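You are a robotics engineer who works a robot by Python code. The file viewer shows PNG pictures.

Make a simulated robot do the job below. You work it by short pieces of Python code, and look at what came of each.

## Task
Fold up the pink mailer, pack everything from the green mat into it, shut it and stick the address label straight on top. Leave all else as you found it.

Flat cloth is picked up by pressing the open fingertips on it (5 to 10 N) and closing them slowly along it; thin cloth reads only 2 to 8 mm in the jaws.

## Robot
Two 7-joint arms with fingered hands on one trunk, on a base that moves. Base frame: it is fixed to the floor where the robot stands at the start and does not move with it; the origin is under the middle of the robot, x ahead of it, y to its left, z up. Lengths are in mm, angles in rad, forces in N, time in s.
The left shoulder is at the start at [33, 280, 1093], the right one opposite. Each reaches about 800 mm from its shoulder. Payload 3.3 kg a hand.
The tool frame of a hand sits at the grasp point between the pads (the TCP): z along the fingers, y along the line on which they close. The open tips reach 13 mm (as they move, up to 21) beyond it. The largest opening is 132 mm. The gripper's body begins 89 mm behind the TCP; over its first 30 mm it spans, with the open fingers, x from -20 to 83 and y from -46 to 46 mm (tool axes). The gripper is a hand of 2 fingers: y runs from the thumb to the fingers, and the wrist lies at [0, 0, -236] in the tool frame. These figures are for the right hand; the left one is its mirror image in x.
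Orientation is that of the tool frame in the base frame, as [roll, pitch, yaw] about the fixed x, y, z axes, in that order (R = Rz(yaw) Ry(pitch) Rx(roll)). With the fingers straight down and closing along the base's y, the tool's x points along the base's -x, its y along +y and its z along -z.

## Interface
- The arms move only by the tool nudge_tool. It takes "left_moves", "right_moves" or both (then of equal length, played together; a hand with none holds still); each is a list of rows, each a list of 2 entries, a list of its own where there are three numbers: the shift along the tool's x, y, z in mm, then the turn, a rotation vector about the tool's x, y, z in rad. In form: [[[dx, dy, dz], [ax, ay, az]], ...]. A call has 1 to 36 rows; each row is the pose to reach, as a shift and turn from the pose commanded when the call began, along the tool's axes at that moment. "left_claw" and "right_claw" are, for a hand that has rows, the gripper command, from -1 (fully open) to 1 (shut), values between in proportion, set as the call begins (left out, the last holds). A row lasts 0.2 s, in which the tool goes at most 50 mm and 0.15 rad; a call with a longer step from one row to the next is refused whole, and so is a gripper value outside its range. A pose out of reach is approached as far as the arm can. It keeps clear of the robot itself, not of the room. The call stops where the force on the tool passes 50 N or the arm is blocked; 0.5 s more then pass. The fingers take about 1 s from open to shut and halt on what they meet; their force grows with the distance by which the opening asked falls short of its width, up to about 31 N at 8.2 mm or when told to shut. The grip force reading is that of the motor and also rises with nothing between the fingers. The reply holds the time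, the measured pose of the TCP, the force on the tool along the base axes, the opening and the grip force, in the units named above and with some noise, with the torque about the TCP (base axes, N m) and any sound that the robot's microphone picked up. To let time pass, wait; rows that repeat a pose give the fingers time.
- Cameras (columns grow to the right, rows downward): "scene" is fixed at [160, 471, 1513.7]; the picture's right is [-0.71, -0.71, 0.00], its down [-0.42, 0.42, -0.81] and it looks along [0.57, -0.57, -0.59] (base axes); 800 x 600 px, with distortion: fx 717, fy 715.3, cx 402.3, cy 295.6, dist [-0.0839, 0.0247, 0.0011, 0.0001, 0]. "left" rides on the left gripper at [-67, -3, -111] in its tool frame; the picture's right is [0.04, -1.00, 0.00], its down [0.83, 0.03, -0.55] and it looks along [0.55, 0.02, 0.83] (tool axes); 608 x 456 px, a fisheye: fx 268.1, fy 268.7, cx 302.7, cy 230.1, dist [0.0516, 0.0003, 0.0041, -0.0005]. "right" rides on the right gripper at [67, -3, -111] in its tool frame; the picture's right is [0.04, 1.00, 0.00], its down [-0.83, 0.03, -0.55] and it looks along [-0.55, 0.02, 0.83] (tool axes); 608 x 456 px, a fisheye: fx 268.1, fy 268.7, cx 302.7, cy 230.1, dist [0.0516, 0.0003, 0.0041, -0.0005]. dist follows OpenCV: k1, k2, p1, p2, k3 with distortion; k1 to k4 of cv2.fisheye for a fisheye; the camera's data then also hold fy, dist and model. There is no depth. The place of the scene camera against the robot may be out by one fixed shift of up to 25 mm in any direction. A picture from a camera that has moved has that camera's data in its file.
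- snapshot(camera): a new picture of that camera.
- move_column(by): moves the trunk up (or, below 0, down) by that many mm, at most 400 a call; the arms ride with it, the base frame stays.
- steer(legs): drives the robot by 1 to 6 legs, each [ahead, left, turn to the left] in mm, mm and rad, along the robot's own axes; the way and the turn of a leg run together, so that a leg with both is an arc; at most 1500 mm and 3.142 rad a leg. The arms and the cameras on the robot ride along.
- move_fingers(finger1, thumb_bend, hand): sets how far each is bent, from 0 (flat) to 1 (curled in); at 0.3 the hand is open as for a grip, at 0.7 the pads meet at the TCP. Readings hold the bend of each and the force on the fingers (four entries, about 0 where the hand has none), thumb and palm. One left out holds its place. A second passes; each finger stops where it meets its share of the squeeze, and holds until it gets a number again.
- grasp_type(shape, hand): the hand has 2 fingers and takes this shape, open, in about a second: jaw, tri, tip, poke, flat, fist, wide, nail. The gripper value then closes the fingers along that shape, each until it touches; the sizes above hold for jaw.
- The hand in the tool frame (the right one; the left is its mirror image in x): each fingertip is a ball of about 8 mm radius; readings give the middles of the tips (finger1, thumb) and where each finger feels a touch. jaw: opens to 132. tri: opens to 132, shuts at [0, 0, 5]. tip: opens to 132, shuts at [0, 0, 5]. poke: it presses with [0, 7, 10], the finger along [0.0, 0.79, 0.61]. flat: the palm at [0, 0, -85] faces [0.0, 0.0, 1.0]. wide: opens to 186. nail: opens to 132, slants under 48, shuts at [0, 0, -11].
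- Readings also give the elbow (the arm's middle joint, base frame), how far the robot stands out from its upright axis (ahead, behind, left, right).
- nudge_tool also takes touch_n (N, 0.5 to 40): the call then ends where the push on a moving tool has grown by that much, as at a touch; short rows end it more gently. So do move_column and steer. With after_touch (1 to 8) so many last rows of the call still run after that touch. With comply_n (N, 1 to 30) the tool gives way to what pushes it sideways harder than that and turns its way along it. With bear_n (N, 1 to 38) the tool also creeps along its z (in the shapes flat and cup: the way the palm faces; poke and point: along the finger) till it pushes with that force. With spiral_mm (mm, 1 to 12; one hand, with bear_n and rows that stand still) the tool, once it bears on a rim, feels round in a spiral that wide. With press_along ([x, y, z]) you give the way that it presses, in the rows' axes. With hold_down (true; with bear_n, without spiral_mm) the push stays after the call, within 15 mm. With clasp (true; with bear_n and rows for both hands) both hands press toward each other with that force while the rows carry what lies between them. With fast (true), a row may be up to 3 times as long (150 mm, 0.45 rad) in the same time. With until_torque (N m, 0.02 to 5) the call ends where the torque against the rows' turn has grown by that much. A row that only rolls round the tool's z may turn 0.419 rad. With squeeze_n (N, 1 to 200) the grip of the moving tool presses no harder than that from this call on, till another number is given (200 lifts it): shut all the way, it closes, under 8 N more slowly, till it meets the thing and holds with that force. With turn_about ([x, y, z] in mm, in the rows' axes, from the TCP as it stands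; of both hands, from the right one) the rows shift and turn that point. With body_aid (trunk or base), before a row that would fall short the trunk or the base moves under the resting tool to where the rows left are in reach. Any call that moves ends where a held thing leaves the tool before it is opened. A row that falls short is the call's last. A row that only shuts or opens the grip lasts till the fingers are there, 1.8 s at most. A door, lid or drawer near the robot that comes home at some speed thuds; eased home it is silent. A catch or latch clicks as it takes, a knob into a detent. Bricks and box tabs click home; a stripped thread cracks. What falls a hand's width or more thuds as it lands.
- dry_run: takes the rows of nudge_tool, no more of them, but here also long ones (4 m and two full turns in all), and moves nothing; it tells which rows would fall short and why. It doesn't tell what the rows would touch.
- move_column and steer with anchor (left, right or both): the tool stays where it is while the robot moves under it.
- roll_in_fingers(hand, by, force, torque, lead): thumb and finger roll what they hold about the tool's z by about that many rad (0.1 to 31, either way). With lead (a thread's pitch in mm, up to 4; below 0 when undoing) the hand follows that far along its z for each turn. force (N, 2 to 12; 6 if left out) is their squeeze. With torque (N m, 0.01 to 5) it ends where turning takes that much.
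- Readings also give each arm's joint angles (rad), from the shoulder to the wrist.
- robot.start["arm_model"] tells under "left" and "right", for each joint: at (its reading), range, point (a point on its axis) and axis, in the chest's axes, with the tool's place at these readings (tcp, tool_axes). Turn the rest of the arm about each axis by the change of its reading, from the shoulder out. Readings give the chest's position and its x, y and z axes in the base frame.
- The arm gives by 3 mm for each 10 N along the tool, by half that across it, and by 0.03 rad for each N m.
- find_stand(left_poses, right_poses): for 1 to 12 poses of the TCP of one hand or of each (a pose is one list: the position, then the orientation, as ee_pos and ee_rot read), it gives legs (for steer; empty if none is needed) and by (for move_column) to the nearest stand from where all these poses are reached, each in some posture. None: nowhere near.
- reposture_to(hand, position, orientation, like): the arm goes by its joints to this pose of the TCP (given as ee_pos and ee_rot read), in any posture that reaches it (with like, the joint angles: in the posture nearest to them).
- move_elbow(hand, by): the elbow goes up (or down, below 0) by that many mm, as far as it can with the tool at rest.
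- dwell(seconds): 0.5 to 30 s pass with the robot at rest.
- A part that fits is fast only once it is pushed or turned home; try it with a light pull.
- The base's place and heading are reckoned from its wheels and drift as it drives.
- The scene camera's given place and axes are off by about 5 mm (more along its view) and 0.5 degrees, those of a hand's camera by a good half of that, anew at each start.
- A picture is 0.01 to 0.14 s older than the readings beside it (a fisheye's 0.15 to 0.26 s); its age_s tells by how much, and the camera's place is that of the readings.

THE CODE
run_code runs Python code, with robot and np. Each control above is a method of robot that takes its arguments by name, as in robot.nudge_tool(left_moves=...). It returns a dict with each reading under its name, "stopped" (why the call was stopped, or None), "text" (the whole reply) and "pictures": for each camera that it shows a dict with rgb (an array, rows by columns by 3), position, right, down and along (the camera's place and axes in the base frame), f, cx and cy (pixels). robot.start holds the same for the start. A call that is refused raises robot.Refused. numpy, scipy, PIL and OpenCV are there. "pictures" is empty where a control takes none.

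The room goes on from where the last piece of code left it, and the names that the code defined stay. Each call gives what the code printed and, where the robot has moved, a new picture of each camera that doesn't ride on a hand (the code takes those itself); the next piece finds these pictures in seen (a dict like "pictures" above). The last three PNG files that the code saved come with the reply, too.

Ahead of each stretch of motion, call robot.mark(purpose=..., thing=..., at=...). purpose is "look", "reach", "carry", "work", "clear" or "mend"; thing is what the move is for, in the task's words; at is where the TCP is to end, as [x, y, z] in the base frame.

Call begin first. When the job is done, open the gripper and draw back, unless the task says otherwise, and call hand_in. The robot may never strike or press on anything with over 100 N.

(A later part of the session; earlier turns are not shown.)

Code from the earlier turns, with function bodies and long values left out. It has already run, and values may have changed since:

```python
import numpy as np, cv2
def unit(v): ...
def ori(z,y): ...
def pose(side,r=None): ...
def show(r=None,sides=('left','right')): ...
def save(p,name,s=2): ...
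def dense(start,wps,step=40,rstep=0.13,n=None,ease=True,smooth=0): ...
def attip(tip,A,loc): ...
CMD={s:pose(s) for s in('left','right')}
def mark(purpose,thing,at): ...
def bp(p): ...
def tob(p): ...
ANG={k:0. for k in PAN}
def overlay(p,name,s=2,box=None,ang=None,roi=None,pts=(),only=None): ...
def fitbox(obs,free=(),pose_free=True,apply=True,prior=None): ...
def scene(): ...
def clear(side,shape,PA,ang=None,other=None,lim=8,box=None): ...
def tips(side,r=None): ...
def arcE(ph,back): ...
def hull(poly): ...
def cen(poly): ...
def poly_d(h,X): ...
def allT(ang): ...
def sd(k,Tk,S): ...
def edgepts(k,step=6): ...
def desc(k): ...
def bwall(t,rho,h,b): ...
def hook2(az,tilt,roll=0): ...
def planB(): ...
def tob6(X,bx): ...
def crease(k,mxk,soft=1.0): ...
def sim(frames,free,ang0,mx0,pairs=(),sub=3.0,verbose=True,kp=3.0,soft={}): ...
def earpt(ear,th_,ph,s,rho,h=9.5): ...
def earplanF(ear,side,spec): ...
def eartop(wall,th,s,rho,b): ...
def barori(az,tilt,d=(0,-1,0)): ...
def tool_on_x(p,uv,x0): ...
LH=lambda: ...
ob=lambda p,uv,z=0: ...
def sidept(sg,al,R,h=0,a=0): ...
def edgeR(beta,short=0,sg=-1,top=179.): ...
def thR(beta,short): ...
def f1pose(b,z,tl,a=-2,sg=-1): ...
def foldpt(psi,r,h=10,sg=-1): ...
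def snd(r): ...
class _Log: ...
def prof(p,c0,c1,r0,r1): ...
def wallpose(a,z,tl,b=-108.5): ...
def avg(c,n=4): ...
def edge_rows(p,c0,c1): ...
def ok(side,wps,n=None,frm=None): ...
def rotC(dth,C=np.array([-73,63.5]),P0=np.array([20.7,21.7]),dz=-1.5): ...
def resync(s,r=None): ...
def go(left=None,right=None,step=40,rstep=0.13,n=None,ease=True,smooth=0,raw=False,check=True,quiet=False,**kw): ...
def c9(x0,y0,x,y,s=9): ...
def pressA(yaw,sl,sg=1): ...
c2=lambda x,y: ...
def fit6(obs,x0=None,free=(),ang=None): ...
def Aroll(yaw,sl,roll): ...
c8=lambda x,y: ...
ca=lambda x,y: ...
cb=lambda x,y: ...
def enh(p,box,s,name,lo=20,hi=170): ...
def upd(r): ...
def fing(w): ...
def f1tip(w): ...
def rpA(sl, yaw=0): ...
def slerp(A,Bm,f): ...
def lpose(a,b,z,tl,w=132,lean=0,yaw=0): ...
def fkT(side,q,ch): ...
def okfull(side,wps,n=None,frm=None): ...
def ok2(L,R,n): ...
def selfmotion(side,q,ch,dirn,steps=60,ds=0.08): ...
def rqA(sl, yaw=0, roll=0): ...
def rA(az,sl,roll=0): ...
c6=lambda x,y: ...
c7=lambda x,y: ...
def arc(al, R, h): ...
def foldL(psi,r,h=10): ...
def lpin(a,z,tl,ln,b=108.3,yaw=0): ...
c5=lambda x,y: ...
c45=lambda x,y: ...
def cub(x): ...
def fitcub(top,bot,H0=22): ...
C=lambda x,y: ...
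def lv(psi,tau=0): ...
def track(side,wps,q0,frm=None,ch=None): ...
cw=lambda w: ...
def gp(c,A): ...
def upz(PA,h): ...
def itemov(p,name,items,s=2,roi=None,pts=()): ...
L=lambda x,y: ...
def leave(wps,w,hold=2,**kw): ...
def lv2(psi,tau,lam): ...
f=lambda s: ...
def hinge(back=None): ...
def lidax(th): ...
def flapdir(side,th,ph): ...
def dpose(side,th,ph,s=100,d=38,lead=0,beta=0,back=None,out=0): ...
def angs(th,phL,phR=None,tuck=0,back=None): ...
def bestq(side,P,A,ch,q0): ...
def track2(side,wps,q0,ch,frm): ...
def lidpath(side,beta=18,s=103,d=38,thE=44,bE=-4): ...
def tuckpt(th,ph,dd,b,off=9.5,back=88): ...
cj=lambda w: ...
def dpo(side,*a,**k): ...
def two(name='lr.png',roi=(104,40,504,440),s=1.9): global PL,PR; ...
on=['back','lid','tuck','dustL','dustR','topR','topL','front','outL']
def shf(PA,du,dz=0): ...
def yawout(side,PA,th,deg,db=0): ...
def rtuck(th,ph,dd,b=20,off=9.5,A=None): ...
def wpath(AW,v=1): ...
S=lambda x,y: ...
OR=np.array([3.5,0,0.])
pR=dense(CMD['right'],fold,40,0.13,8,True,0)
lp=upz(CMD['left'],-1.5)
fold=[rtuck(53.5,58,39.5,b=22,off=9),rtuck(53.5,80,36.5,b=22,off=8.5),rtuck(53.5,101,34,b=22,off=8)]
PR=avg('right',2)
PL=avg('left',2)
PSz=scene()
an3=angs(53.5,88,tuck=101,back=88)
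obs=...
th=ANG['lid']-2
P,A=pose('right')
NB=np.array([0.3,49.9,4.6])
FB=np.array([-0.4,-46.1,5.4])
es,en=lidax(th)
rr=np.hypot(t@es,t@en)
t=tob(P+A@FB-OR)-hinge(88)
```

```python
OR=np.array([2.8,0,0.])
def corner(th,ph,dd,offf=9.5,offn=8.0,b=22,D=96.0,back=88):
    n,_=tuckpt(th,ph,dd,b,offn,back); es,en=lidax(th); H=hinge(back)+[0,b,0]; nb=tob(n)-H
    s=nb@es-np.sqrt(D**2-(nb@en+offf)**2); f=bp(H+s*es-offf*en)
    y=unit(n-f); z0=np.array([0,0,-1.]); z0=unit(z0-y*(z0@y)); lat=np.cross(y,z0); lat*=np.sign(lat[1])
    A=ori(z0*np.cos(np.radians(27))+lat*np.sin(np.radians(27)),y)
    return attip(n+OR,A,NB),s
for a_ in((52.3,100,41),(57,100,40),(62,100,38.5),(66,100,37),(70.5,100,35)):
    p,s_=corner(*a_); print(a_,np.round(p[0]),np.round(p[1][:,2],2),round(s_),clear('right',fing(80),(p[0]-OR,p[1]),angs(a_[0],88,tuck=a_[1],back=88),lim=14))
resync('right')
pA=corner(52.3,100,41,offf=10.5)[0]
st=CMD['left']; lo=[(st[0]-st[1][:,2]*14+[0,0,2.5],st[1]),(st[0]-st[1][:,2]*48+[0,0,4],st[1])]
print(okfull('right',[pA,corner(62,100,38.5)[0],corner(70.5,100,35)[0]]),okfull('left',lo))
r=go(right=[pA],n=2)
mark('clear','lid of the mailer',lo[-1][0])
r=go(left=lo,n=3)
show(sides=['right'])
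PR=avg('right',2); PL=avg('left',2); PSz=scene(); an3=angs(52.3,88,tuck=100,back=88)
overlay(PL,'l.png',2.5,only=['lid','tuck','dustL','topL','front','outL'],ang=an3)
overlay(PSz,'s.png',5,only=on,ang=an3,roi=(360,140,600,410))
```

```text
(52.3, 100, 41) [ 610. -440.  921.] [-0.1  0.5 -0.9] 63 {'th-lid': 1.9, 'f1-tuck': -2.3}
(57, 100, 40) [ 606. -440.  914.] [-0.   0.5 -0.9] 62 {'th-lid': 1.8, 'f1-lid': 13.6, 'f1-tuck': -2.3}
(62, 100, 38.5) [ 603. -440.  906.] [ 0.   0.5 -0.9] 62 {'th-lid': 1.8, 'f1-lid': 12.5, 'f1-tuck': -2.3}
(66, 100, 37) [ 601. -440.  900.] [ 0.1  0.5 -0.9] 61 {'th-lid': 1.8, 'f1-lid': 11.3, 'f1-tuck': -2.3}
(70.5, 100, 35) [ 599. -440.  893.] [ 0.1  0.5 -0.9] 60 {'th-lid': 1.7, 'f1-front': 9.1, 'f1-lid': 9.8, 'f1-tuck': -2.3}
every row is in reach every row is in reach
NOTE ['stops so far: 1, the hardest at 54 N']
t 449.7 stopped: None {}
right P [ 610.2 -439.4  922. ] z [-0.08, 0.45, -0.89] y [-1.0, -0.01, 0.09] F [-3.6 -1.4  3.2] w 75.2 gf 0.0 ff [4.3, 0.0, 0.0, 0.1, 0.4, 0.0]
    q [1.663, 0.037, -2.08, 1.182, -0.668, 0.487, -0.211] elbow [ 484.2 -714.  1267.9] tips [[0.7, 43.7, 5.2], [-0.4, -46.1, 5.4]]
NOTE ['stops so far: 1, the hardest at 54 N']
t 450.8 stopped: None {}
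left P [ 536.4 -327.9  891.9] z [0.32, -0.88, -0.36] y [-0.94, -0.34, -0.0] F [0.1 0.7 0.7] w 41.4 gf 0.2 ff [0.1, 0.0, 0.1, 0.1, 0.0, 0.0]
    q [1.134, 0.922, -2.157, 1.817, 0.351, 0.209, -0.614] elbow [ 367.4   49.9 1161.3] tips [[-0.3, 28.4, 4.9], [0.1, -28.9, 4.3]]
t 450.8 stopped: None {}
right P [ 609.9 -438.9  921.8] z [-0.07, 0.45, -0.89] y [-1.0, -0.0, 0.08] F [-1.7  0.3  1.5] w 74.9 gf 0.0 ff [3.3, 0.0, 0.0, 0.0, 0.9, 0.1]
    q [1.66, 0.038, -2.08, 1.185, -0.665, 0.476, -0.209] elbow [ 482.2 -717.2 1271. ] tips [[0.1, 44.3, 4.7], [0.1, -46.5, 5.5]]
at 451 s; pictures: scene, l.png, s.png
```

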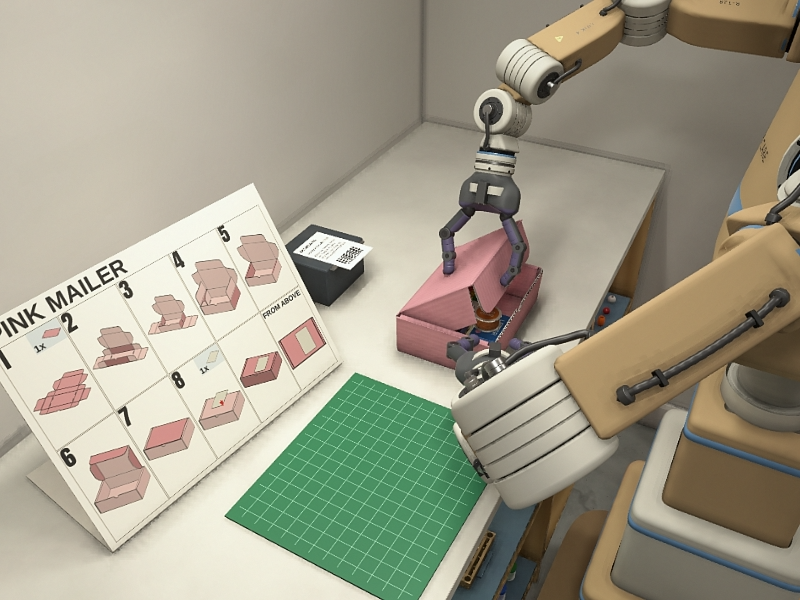

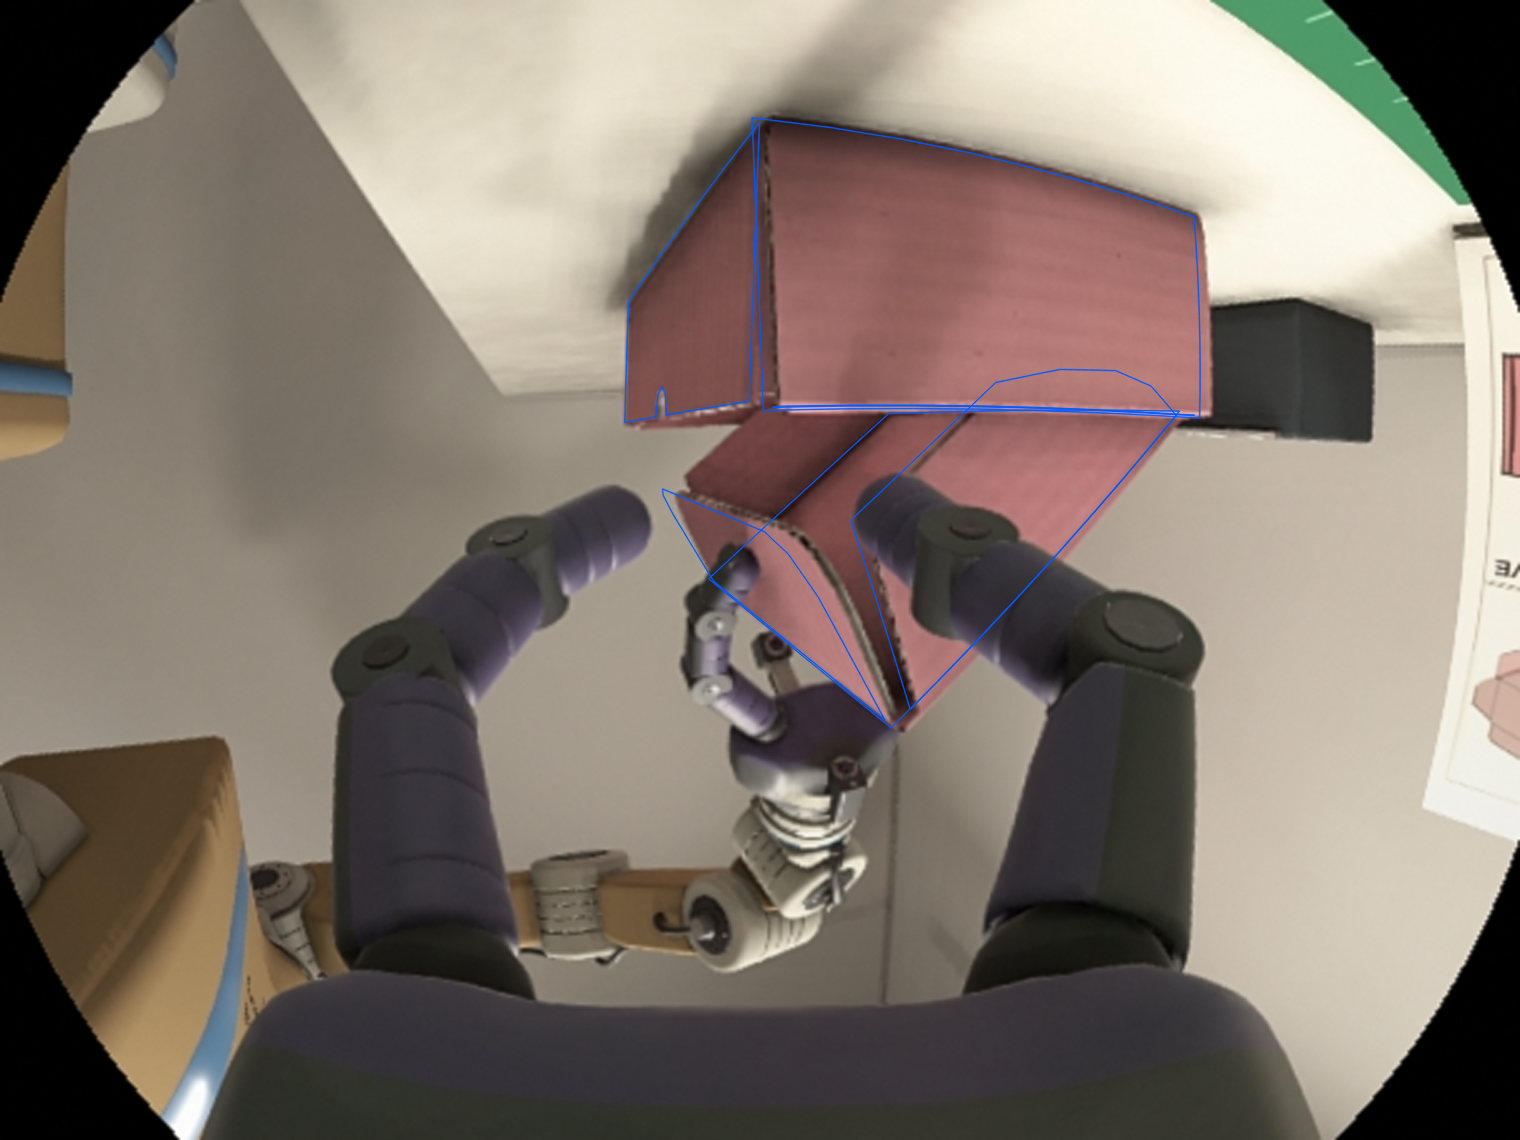

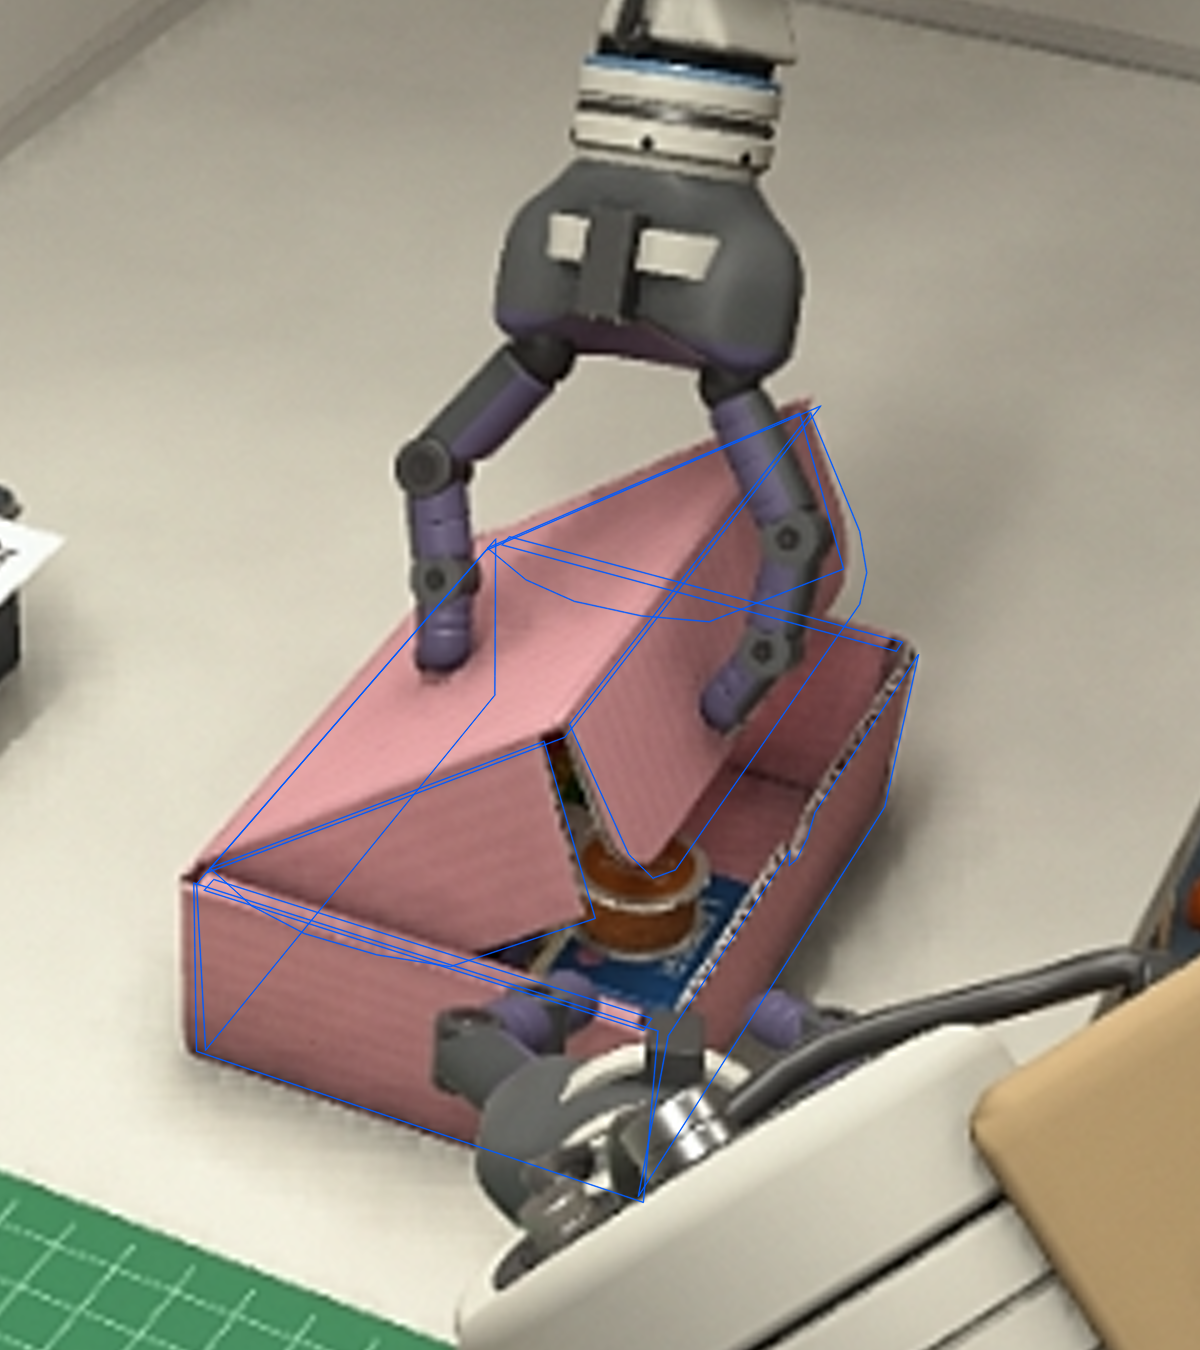

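```python
ANG.update(angs(52.3,88,tuck=105,back=88))
obs=[(PSz,'lid',(281.5,102),S(560,733)),(PSz,'outL',(75,111.5),S(188,1050)),(PSz,'outL',(75,178),S(181,879)),(PSz,'front',(-138,-109),S(915,650)),(PSz,'tuck',(337,90),S(630,862)),(PSz,'dustL',(256,157),S(585,917)),
     (PL,'lid',(281.5,102),L(901,730)),(PL,'outL',(-75,111.5),L(765,121)),(PL,'outL',(75,111.5),L(1198,215)),(PL,'front',(-138,-109),L(626,423)),(PL,'tuck',(337,90),L(806,540)),(PL,'tuck',(342,-78),L(679,492))]
fitbox(obs,free=('lid','tuck'),apply=True)
th=ANG['lid']-2
P,A=pose('right'); NB=np.array([0.1,44.5,4.7]); FB=np.array([0,-46.5,5.5]); es,en=lidax(th)
for o in(0,2,4):
    OR=np.array([o,0,0.])
    t=tob(P+A@NB-OR)-hinge(88)-143*es; rr=np.hypot(t@es,t@en); t2=tob(P+A@FB-OR)-hinge(88); print(o,'dd',np.sqrt(rr**2-8**2),'phi',np.degrees(np.arctan2(t@en,t@es)+np.arcsin(8/rr)),'far s',t2@es,'off',-t2@en)
```

```text
fit [ 623.1 -460.5  802.8] 0.49 {'lid': np.float64(54.1), 'tuck': np.float64(104.1)} res [-1.  -0.3  0.2 -0.5  1.   0.1 -0.9  0.2  0.3  2.3  0.3 -0.8 -0.6 -1.5 -1.  -0.7 -0.2  1.2  1.4 -0.5  1.7  2.8 -1.5 -2.8]
0 dd 38.556189142377995 phi 107.95916843196342 far s 62.227497488785765 off 10.153366119809304
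2 dd 39.66573150337374 phi 105.23024395868603 far s 63.80456236066573 off 8.92349733671484
4 dd 40.84311706860951 phi 102.62991882775721 far s 65.38162723254568 off 7.693628553620372
at 451 s; pictures: none, as the robot has not moved
```

```python
OR=np.array([2.5,0,0.]); resync('right')
kk=dict(offf=7.6,D=91.0)
mark('work','lid of the mailer',corner(70.5,100,35.5,**kk)[0][0])
r=go(right=[corner(58,103,39,**kk)[0],corner(64,101.5,38,**kk)[0]],n=4)
PR=avg('right',2); PL=avg('left',2); PSz=scene(); an3=angs(64,88,tuck=101.5,back=88)
overlay(PL,'l.png',2.5,only=['lid','tuck','dustL','topL','front','outL'],ang=an3)
overlay(PSz,'s.png',5,only=on,ang=an3,roi=(360,140,600,410))
```

```text
NOTE ['stops so far: 1, the hardest at 54 N']
t 452.1 stopped: None {}
right P [ 601.9 -441.7  903.7] z [0.07, 0.46, -0.89] y [-1.0, -0.01, -0.09] F [-0.8  0.1  3.7] w 76.4 gf 5.2 ff [3.9, 0.0, 0.0, 0.0, 4.9, 0.0]
    q [1.642, 0.12, -2.075, 1.438, -0.597, 0.148, -0.209] elbow [ 480.8 -739.6 1267.4] tips [[0.1, 46.2, 6.6], [0.0, -45.8, 5.7]]
at 452 s; pictures: scene, l.png, s.png
```

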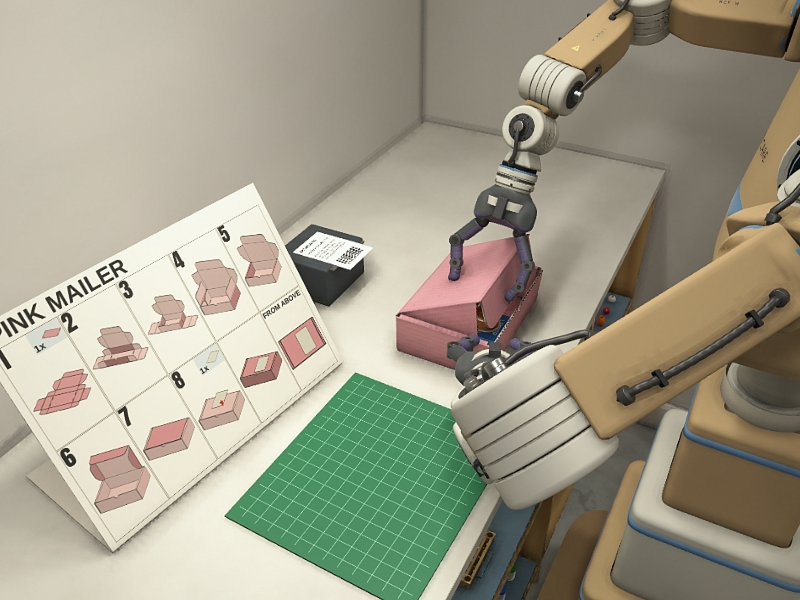

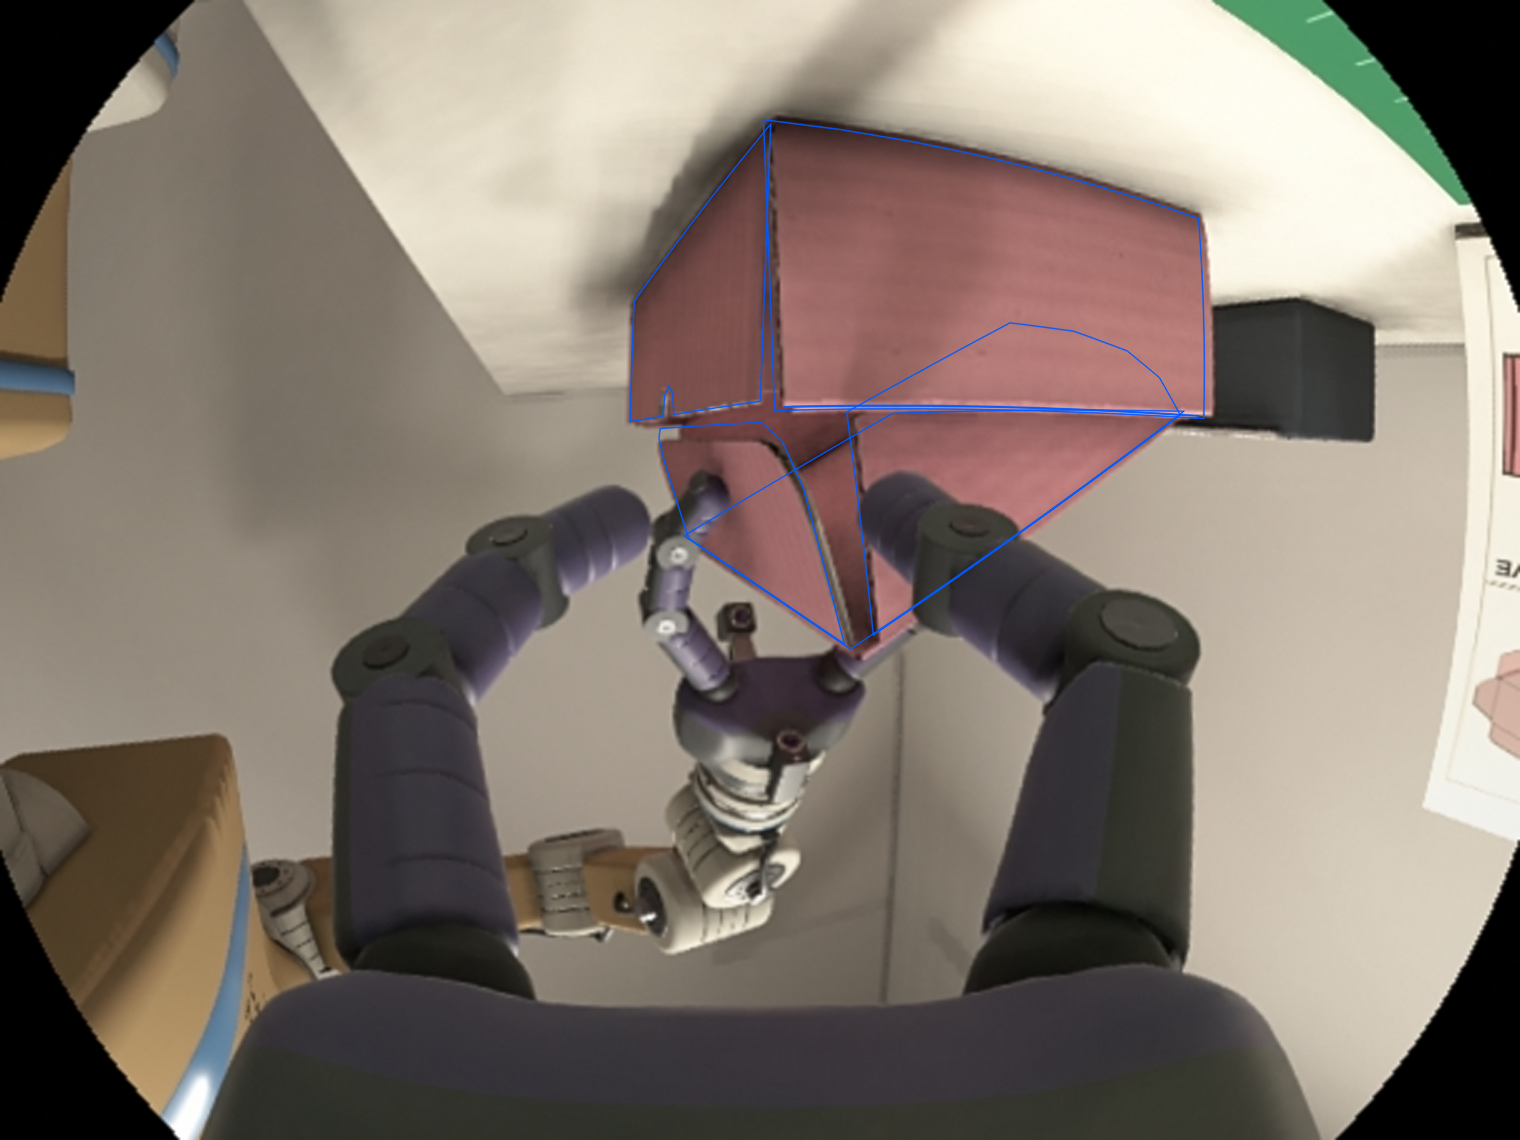

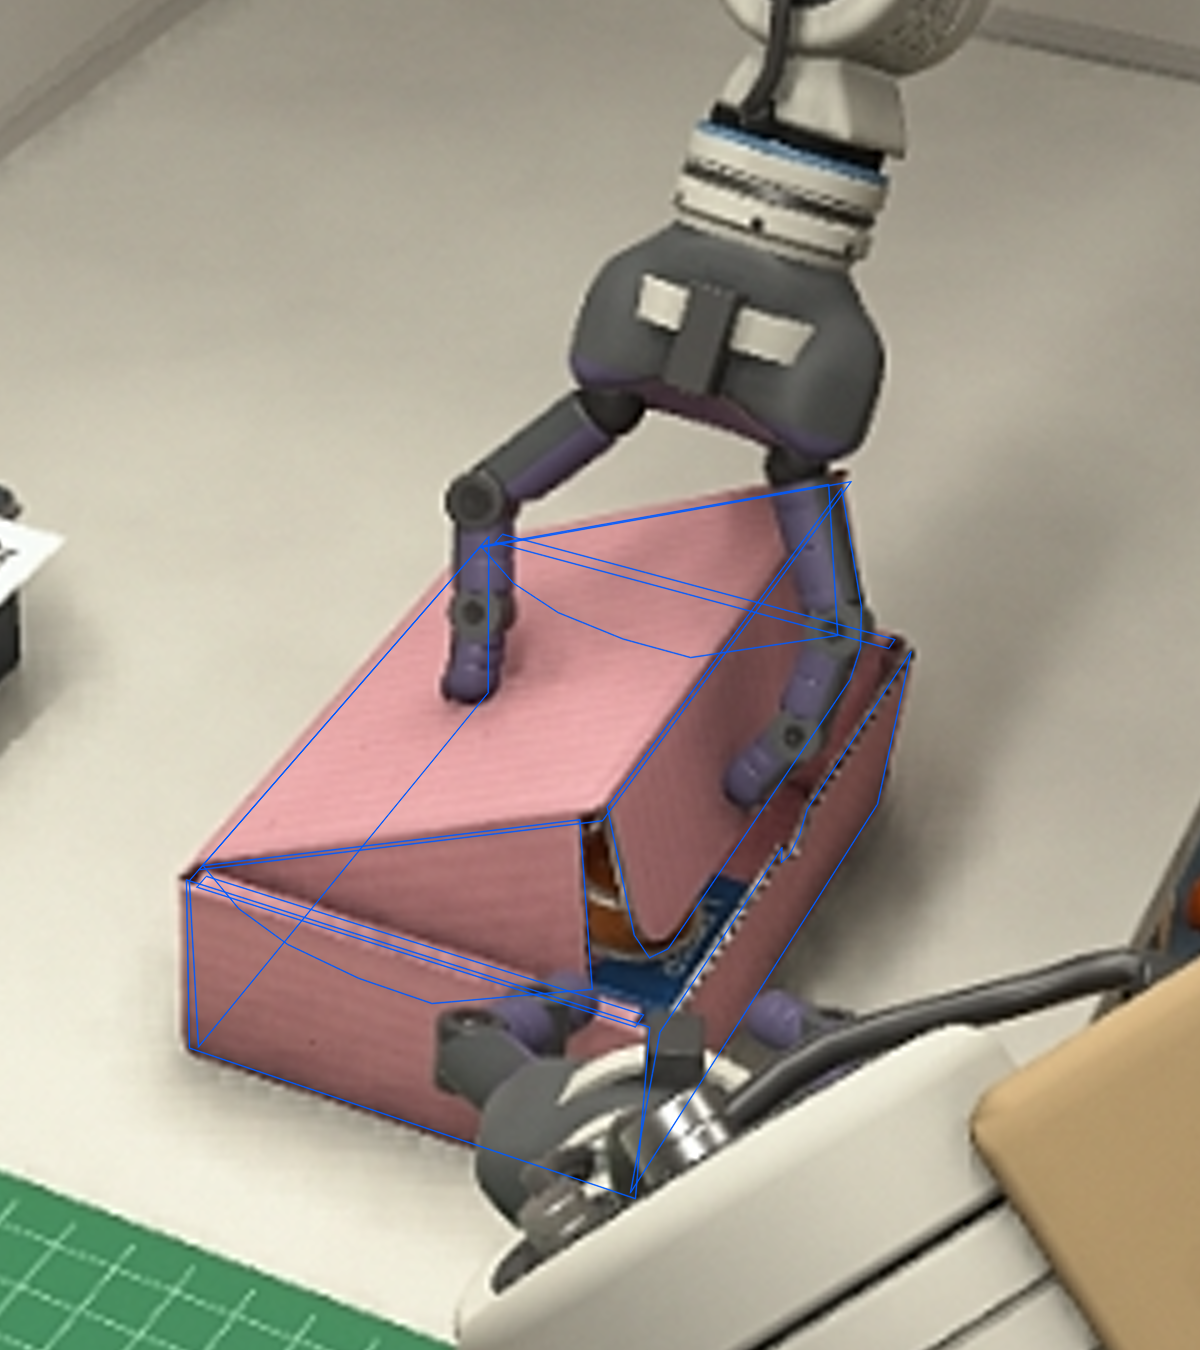

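```python
r=go(right=[corner(68,100.5,36.5,**kk)[0],corner(71.5,100,34.5,**kk)[0]],n=3)
PR=avg('right',2); PL=avg('left',2); PSz=scene(); an3=angs(71,88,tuck=100,back=88)
overlay(PL,'l.png',2.5,only=['lid','tuck','dustL','topL','front','outL'],ang=an3)
overlay(PSz,'s.png',5,only=on,ang=an3,roi=(360,140,600,410))
save(PR,'r.png',2)
```

```text
NOTE ['stops so far: 1, the hardest at 54 N']
t 453.2 stopped: None {}
right P [ 597.8 -440.9  891.6] z [0.16, 0.46, -0.87] y [-0.98, -0.01, -0.18] F [-1.8  0.9  4.2] w 77.3 gf 4.6 ff [3.8, 0.1, 0.0, 0.0, 6.2, 0.0]
    q [1.648, 0.131, -2.128, 1.541, -0.524, -0.01, -0.197] elbow [ 486.1 -744.8 1262.5] tips [[0.1, 47.2, 4.3], [0.0, -45.8, 5.7]]
at 453 s; pictures: scene, l.png, s.png, r.png
```

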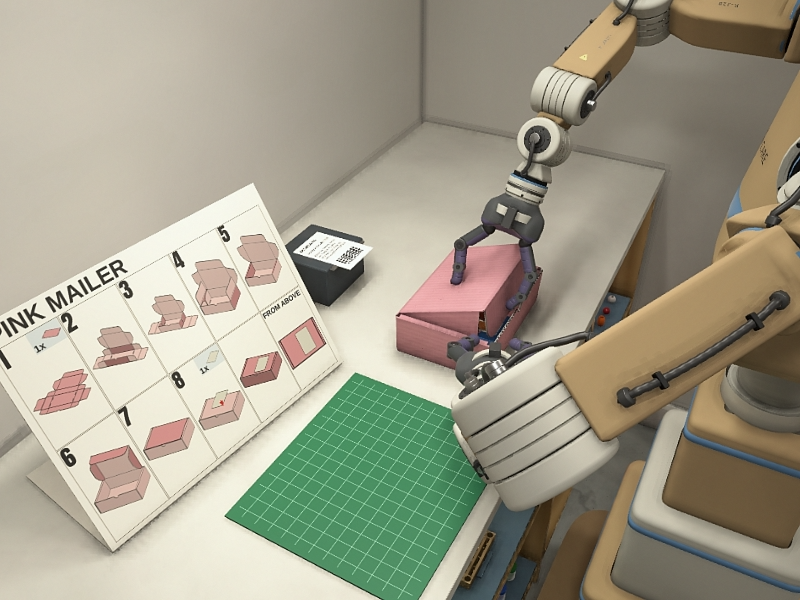

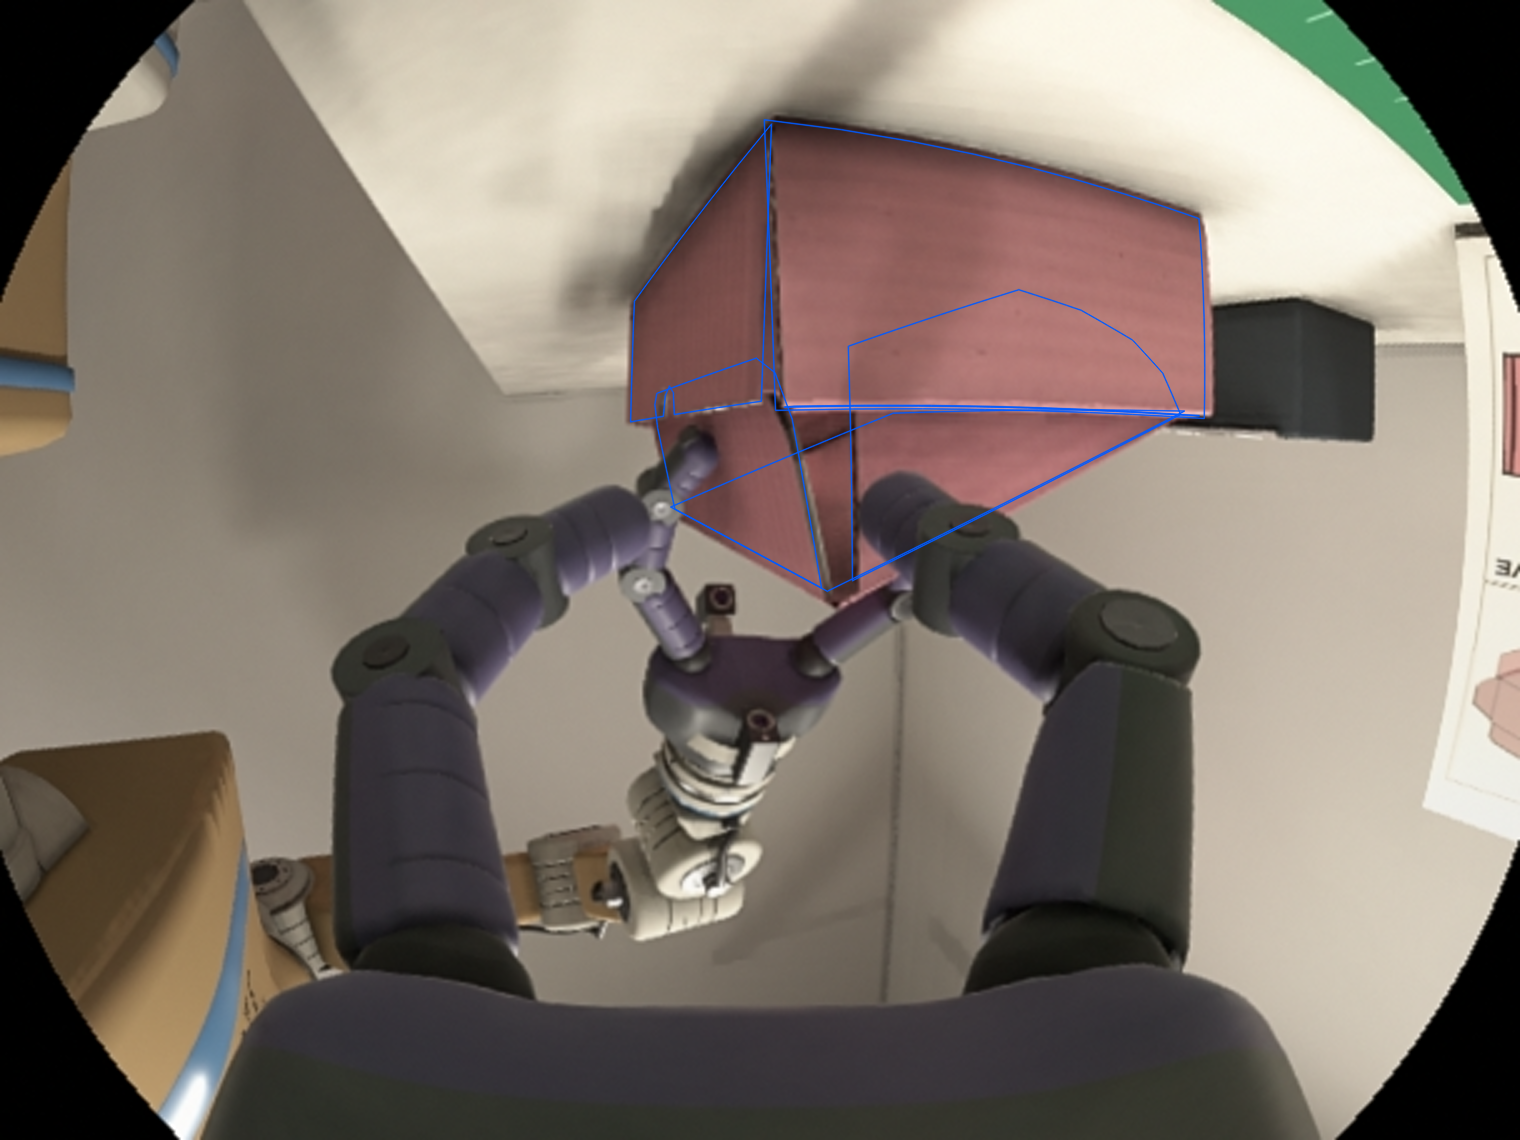

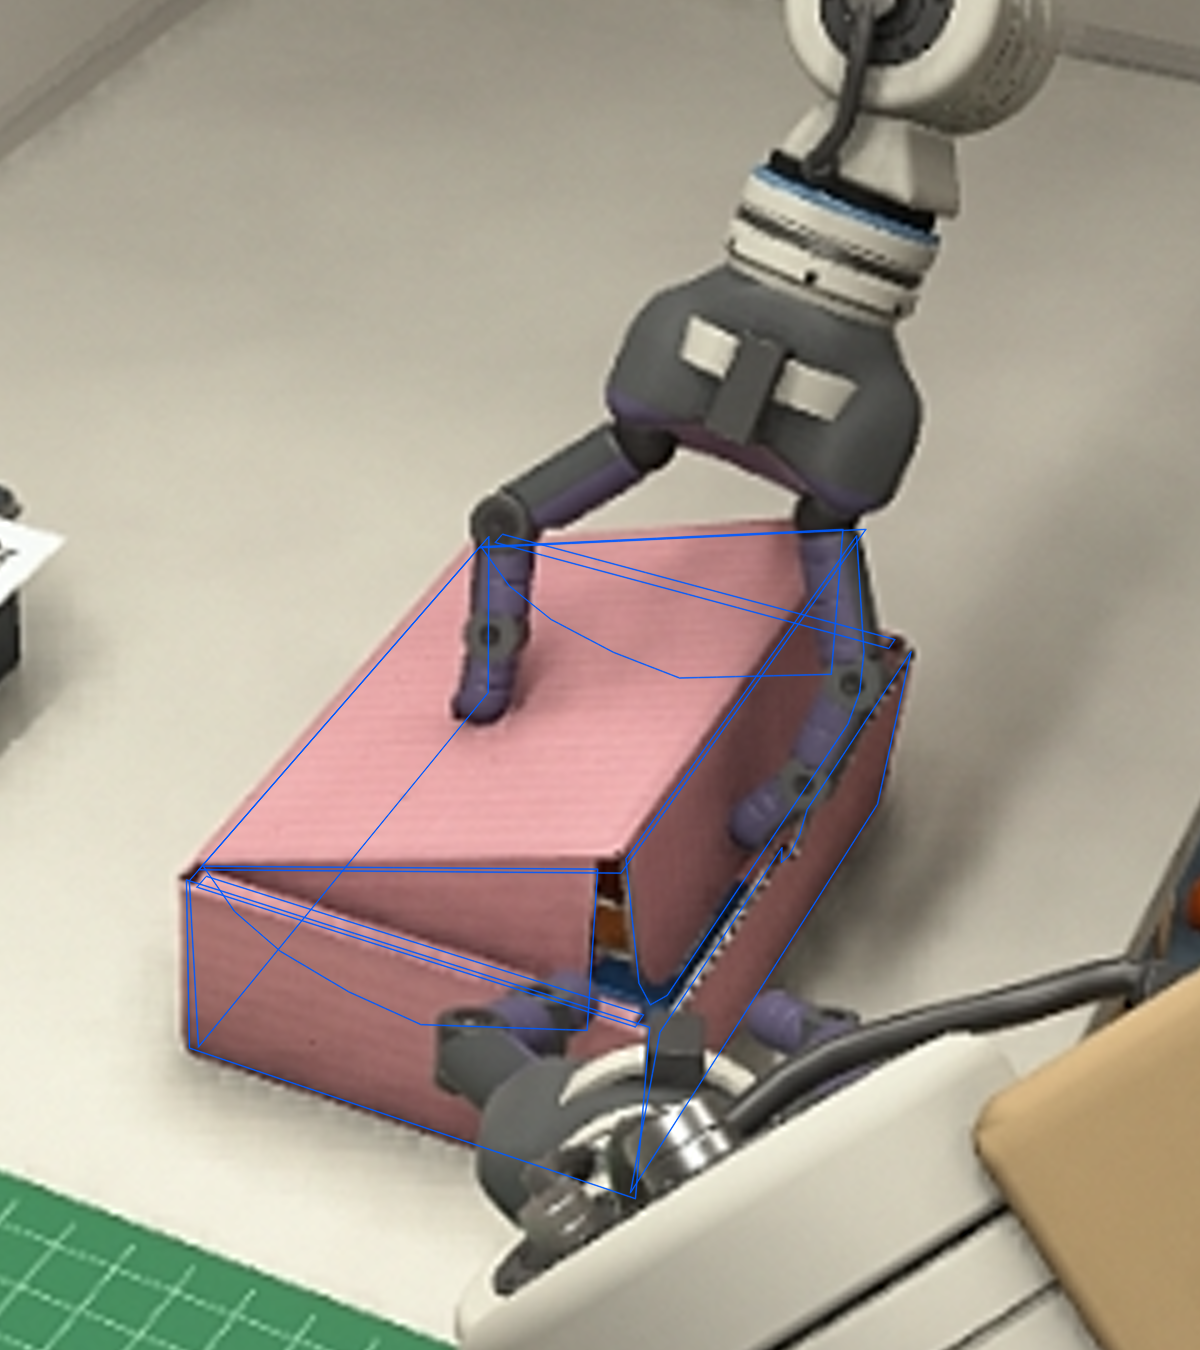

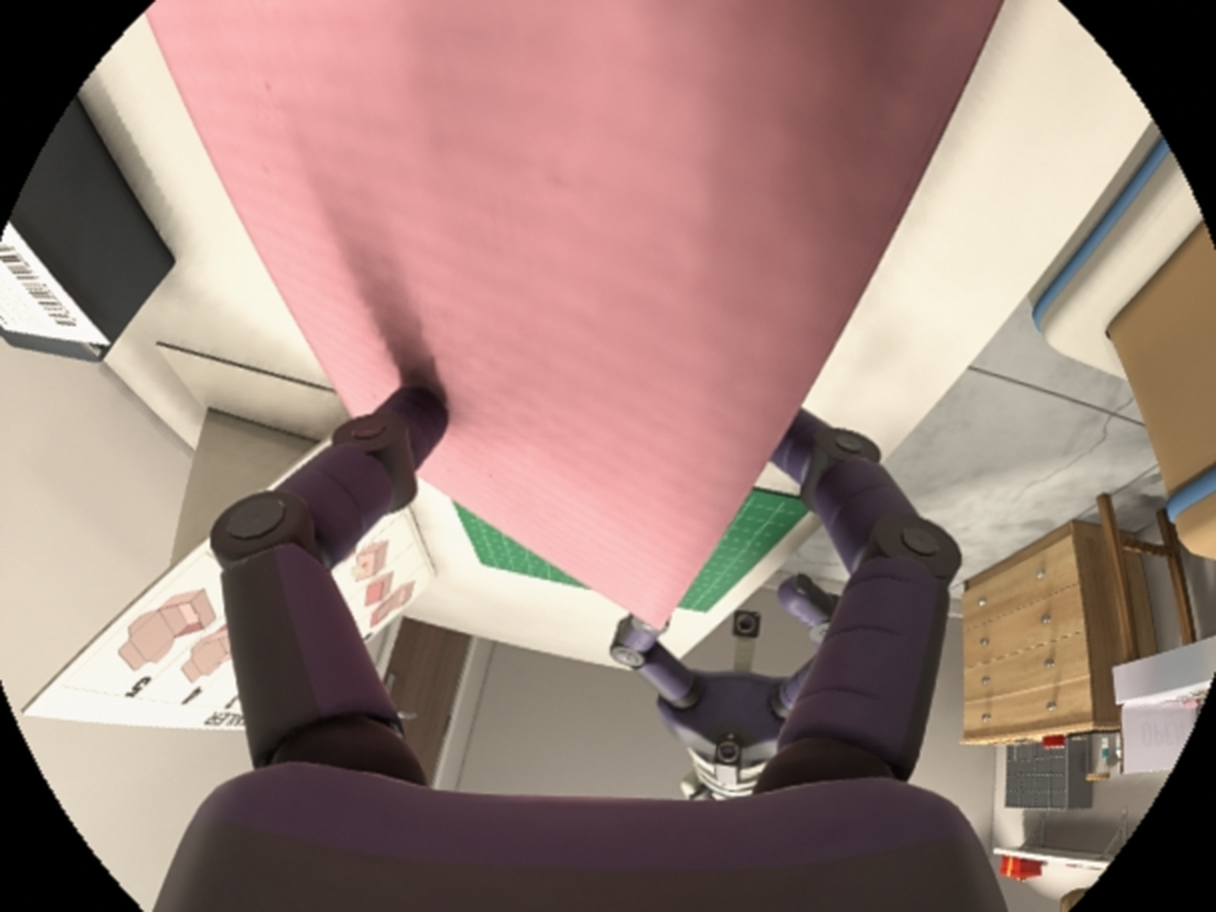

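```python
P,A=CMD['right']; fb=P+A@np.array([0,-45.8,5.5]); print(tob(fb-OR))
def thumbpose(tipT,pitch,w):
    p=np.radians(pitch); y=np.array([-np.cos(p),0,np.sin(p)]); z0=np.array([-np.sin(p),0,-np.cos(p)]); A=ori(z0*np.cos(np.radians(27))+np.array([0,1.,0])*np.sin(np.radians(27)),y)
    return attip(tipT,A,(0,-(w/2+8.3),5.3))
p1=thumbpose(fb+[-1,0,-2.5],-2,93)
r=go(right=[p1],n=2,right_claw=cj(93),squeeze_n=200)
PL=avg('left',2); save(PL,'l0.png',2)
t0=tob(fb-OR); p2=thumbpose(bp((t0[0]-4.5,t0[1],81))+OR,2,93); p3=thumbpose(bp((t0[0]-7.5,t0[1],69.5))+OR,5,93)
r=go(right=[p2,p3],n=3,touch_n=16)
print(tob(pose('right')[0]+pose('right')[1]@np.array(r['right_fingertips'][1])-OR))
PR=avg('right',2); PL=avg('left',2); PSz=scene(); an3=angs(90,88,tuck=88,back=88)
overlay(PL,'l.png',2.5,only=['lid','topL','front','outL'],ang=an3)
overlay(PSz,'s.png',5,only=['lid','front','outL'],ang=an3,roi=(360,140,600,410))
```

```text
[16.3 22.5 91. ]
NOTE ['stops so far: 1, the hardest at 54 N']
t 454.3 stopped: None {}
right P [ 588.  -439.9  895.4] z [0.05, 0.45, -0.89] y [-1.0, 0.0, -0.06] F [-1.6  0.5  9.4] w 93.2 gf 0.0 ff [0.0, 0.1, 0.1, 0.0, 8.6, 0.0]
    q [1.649, 0.115, -2.101, 1.468, -0.576, 0.148, -0.161] elbow [ 482.8 -740.7 1265.2] tips [[-0.3, 53.8, 6.3], [-0.2, -57.2, 5.5]]
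NOTE ['stops so far: 1, the hardest at 54 N']
t 455.5 stopped: None {}
right P [ 584.1 -440.5  883.4] z [-0.06, 0.46, -0.89] y [-1.0, -0.0, 0.07] F [1.7 0.  5.2] w 95.2 gf 0.0 ff [0.0, 0.1, 0.0, 0.0, 5.2, 0.1]
    q [1.604, 0.08, -2.105, 1.326, -0.597, 0.319, -0.178] elbow [ 481.6 -728.7 1251.3] tips [[-0.9, 55.3, 6.1], [-0.2, -57.2, 5.5]]
[15.4 22.6 72.1]
at 455 s; pictures: scene, l0.png, l.png, s.png
```

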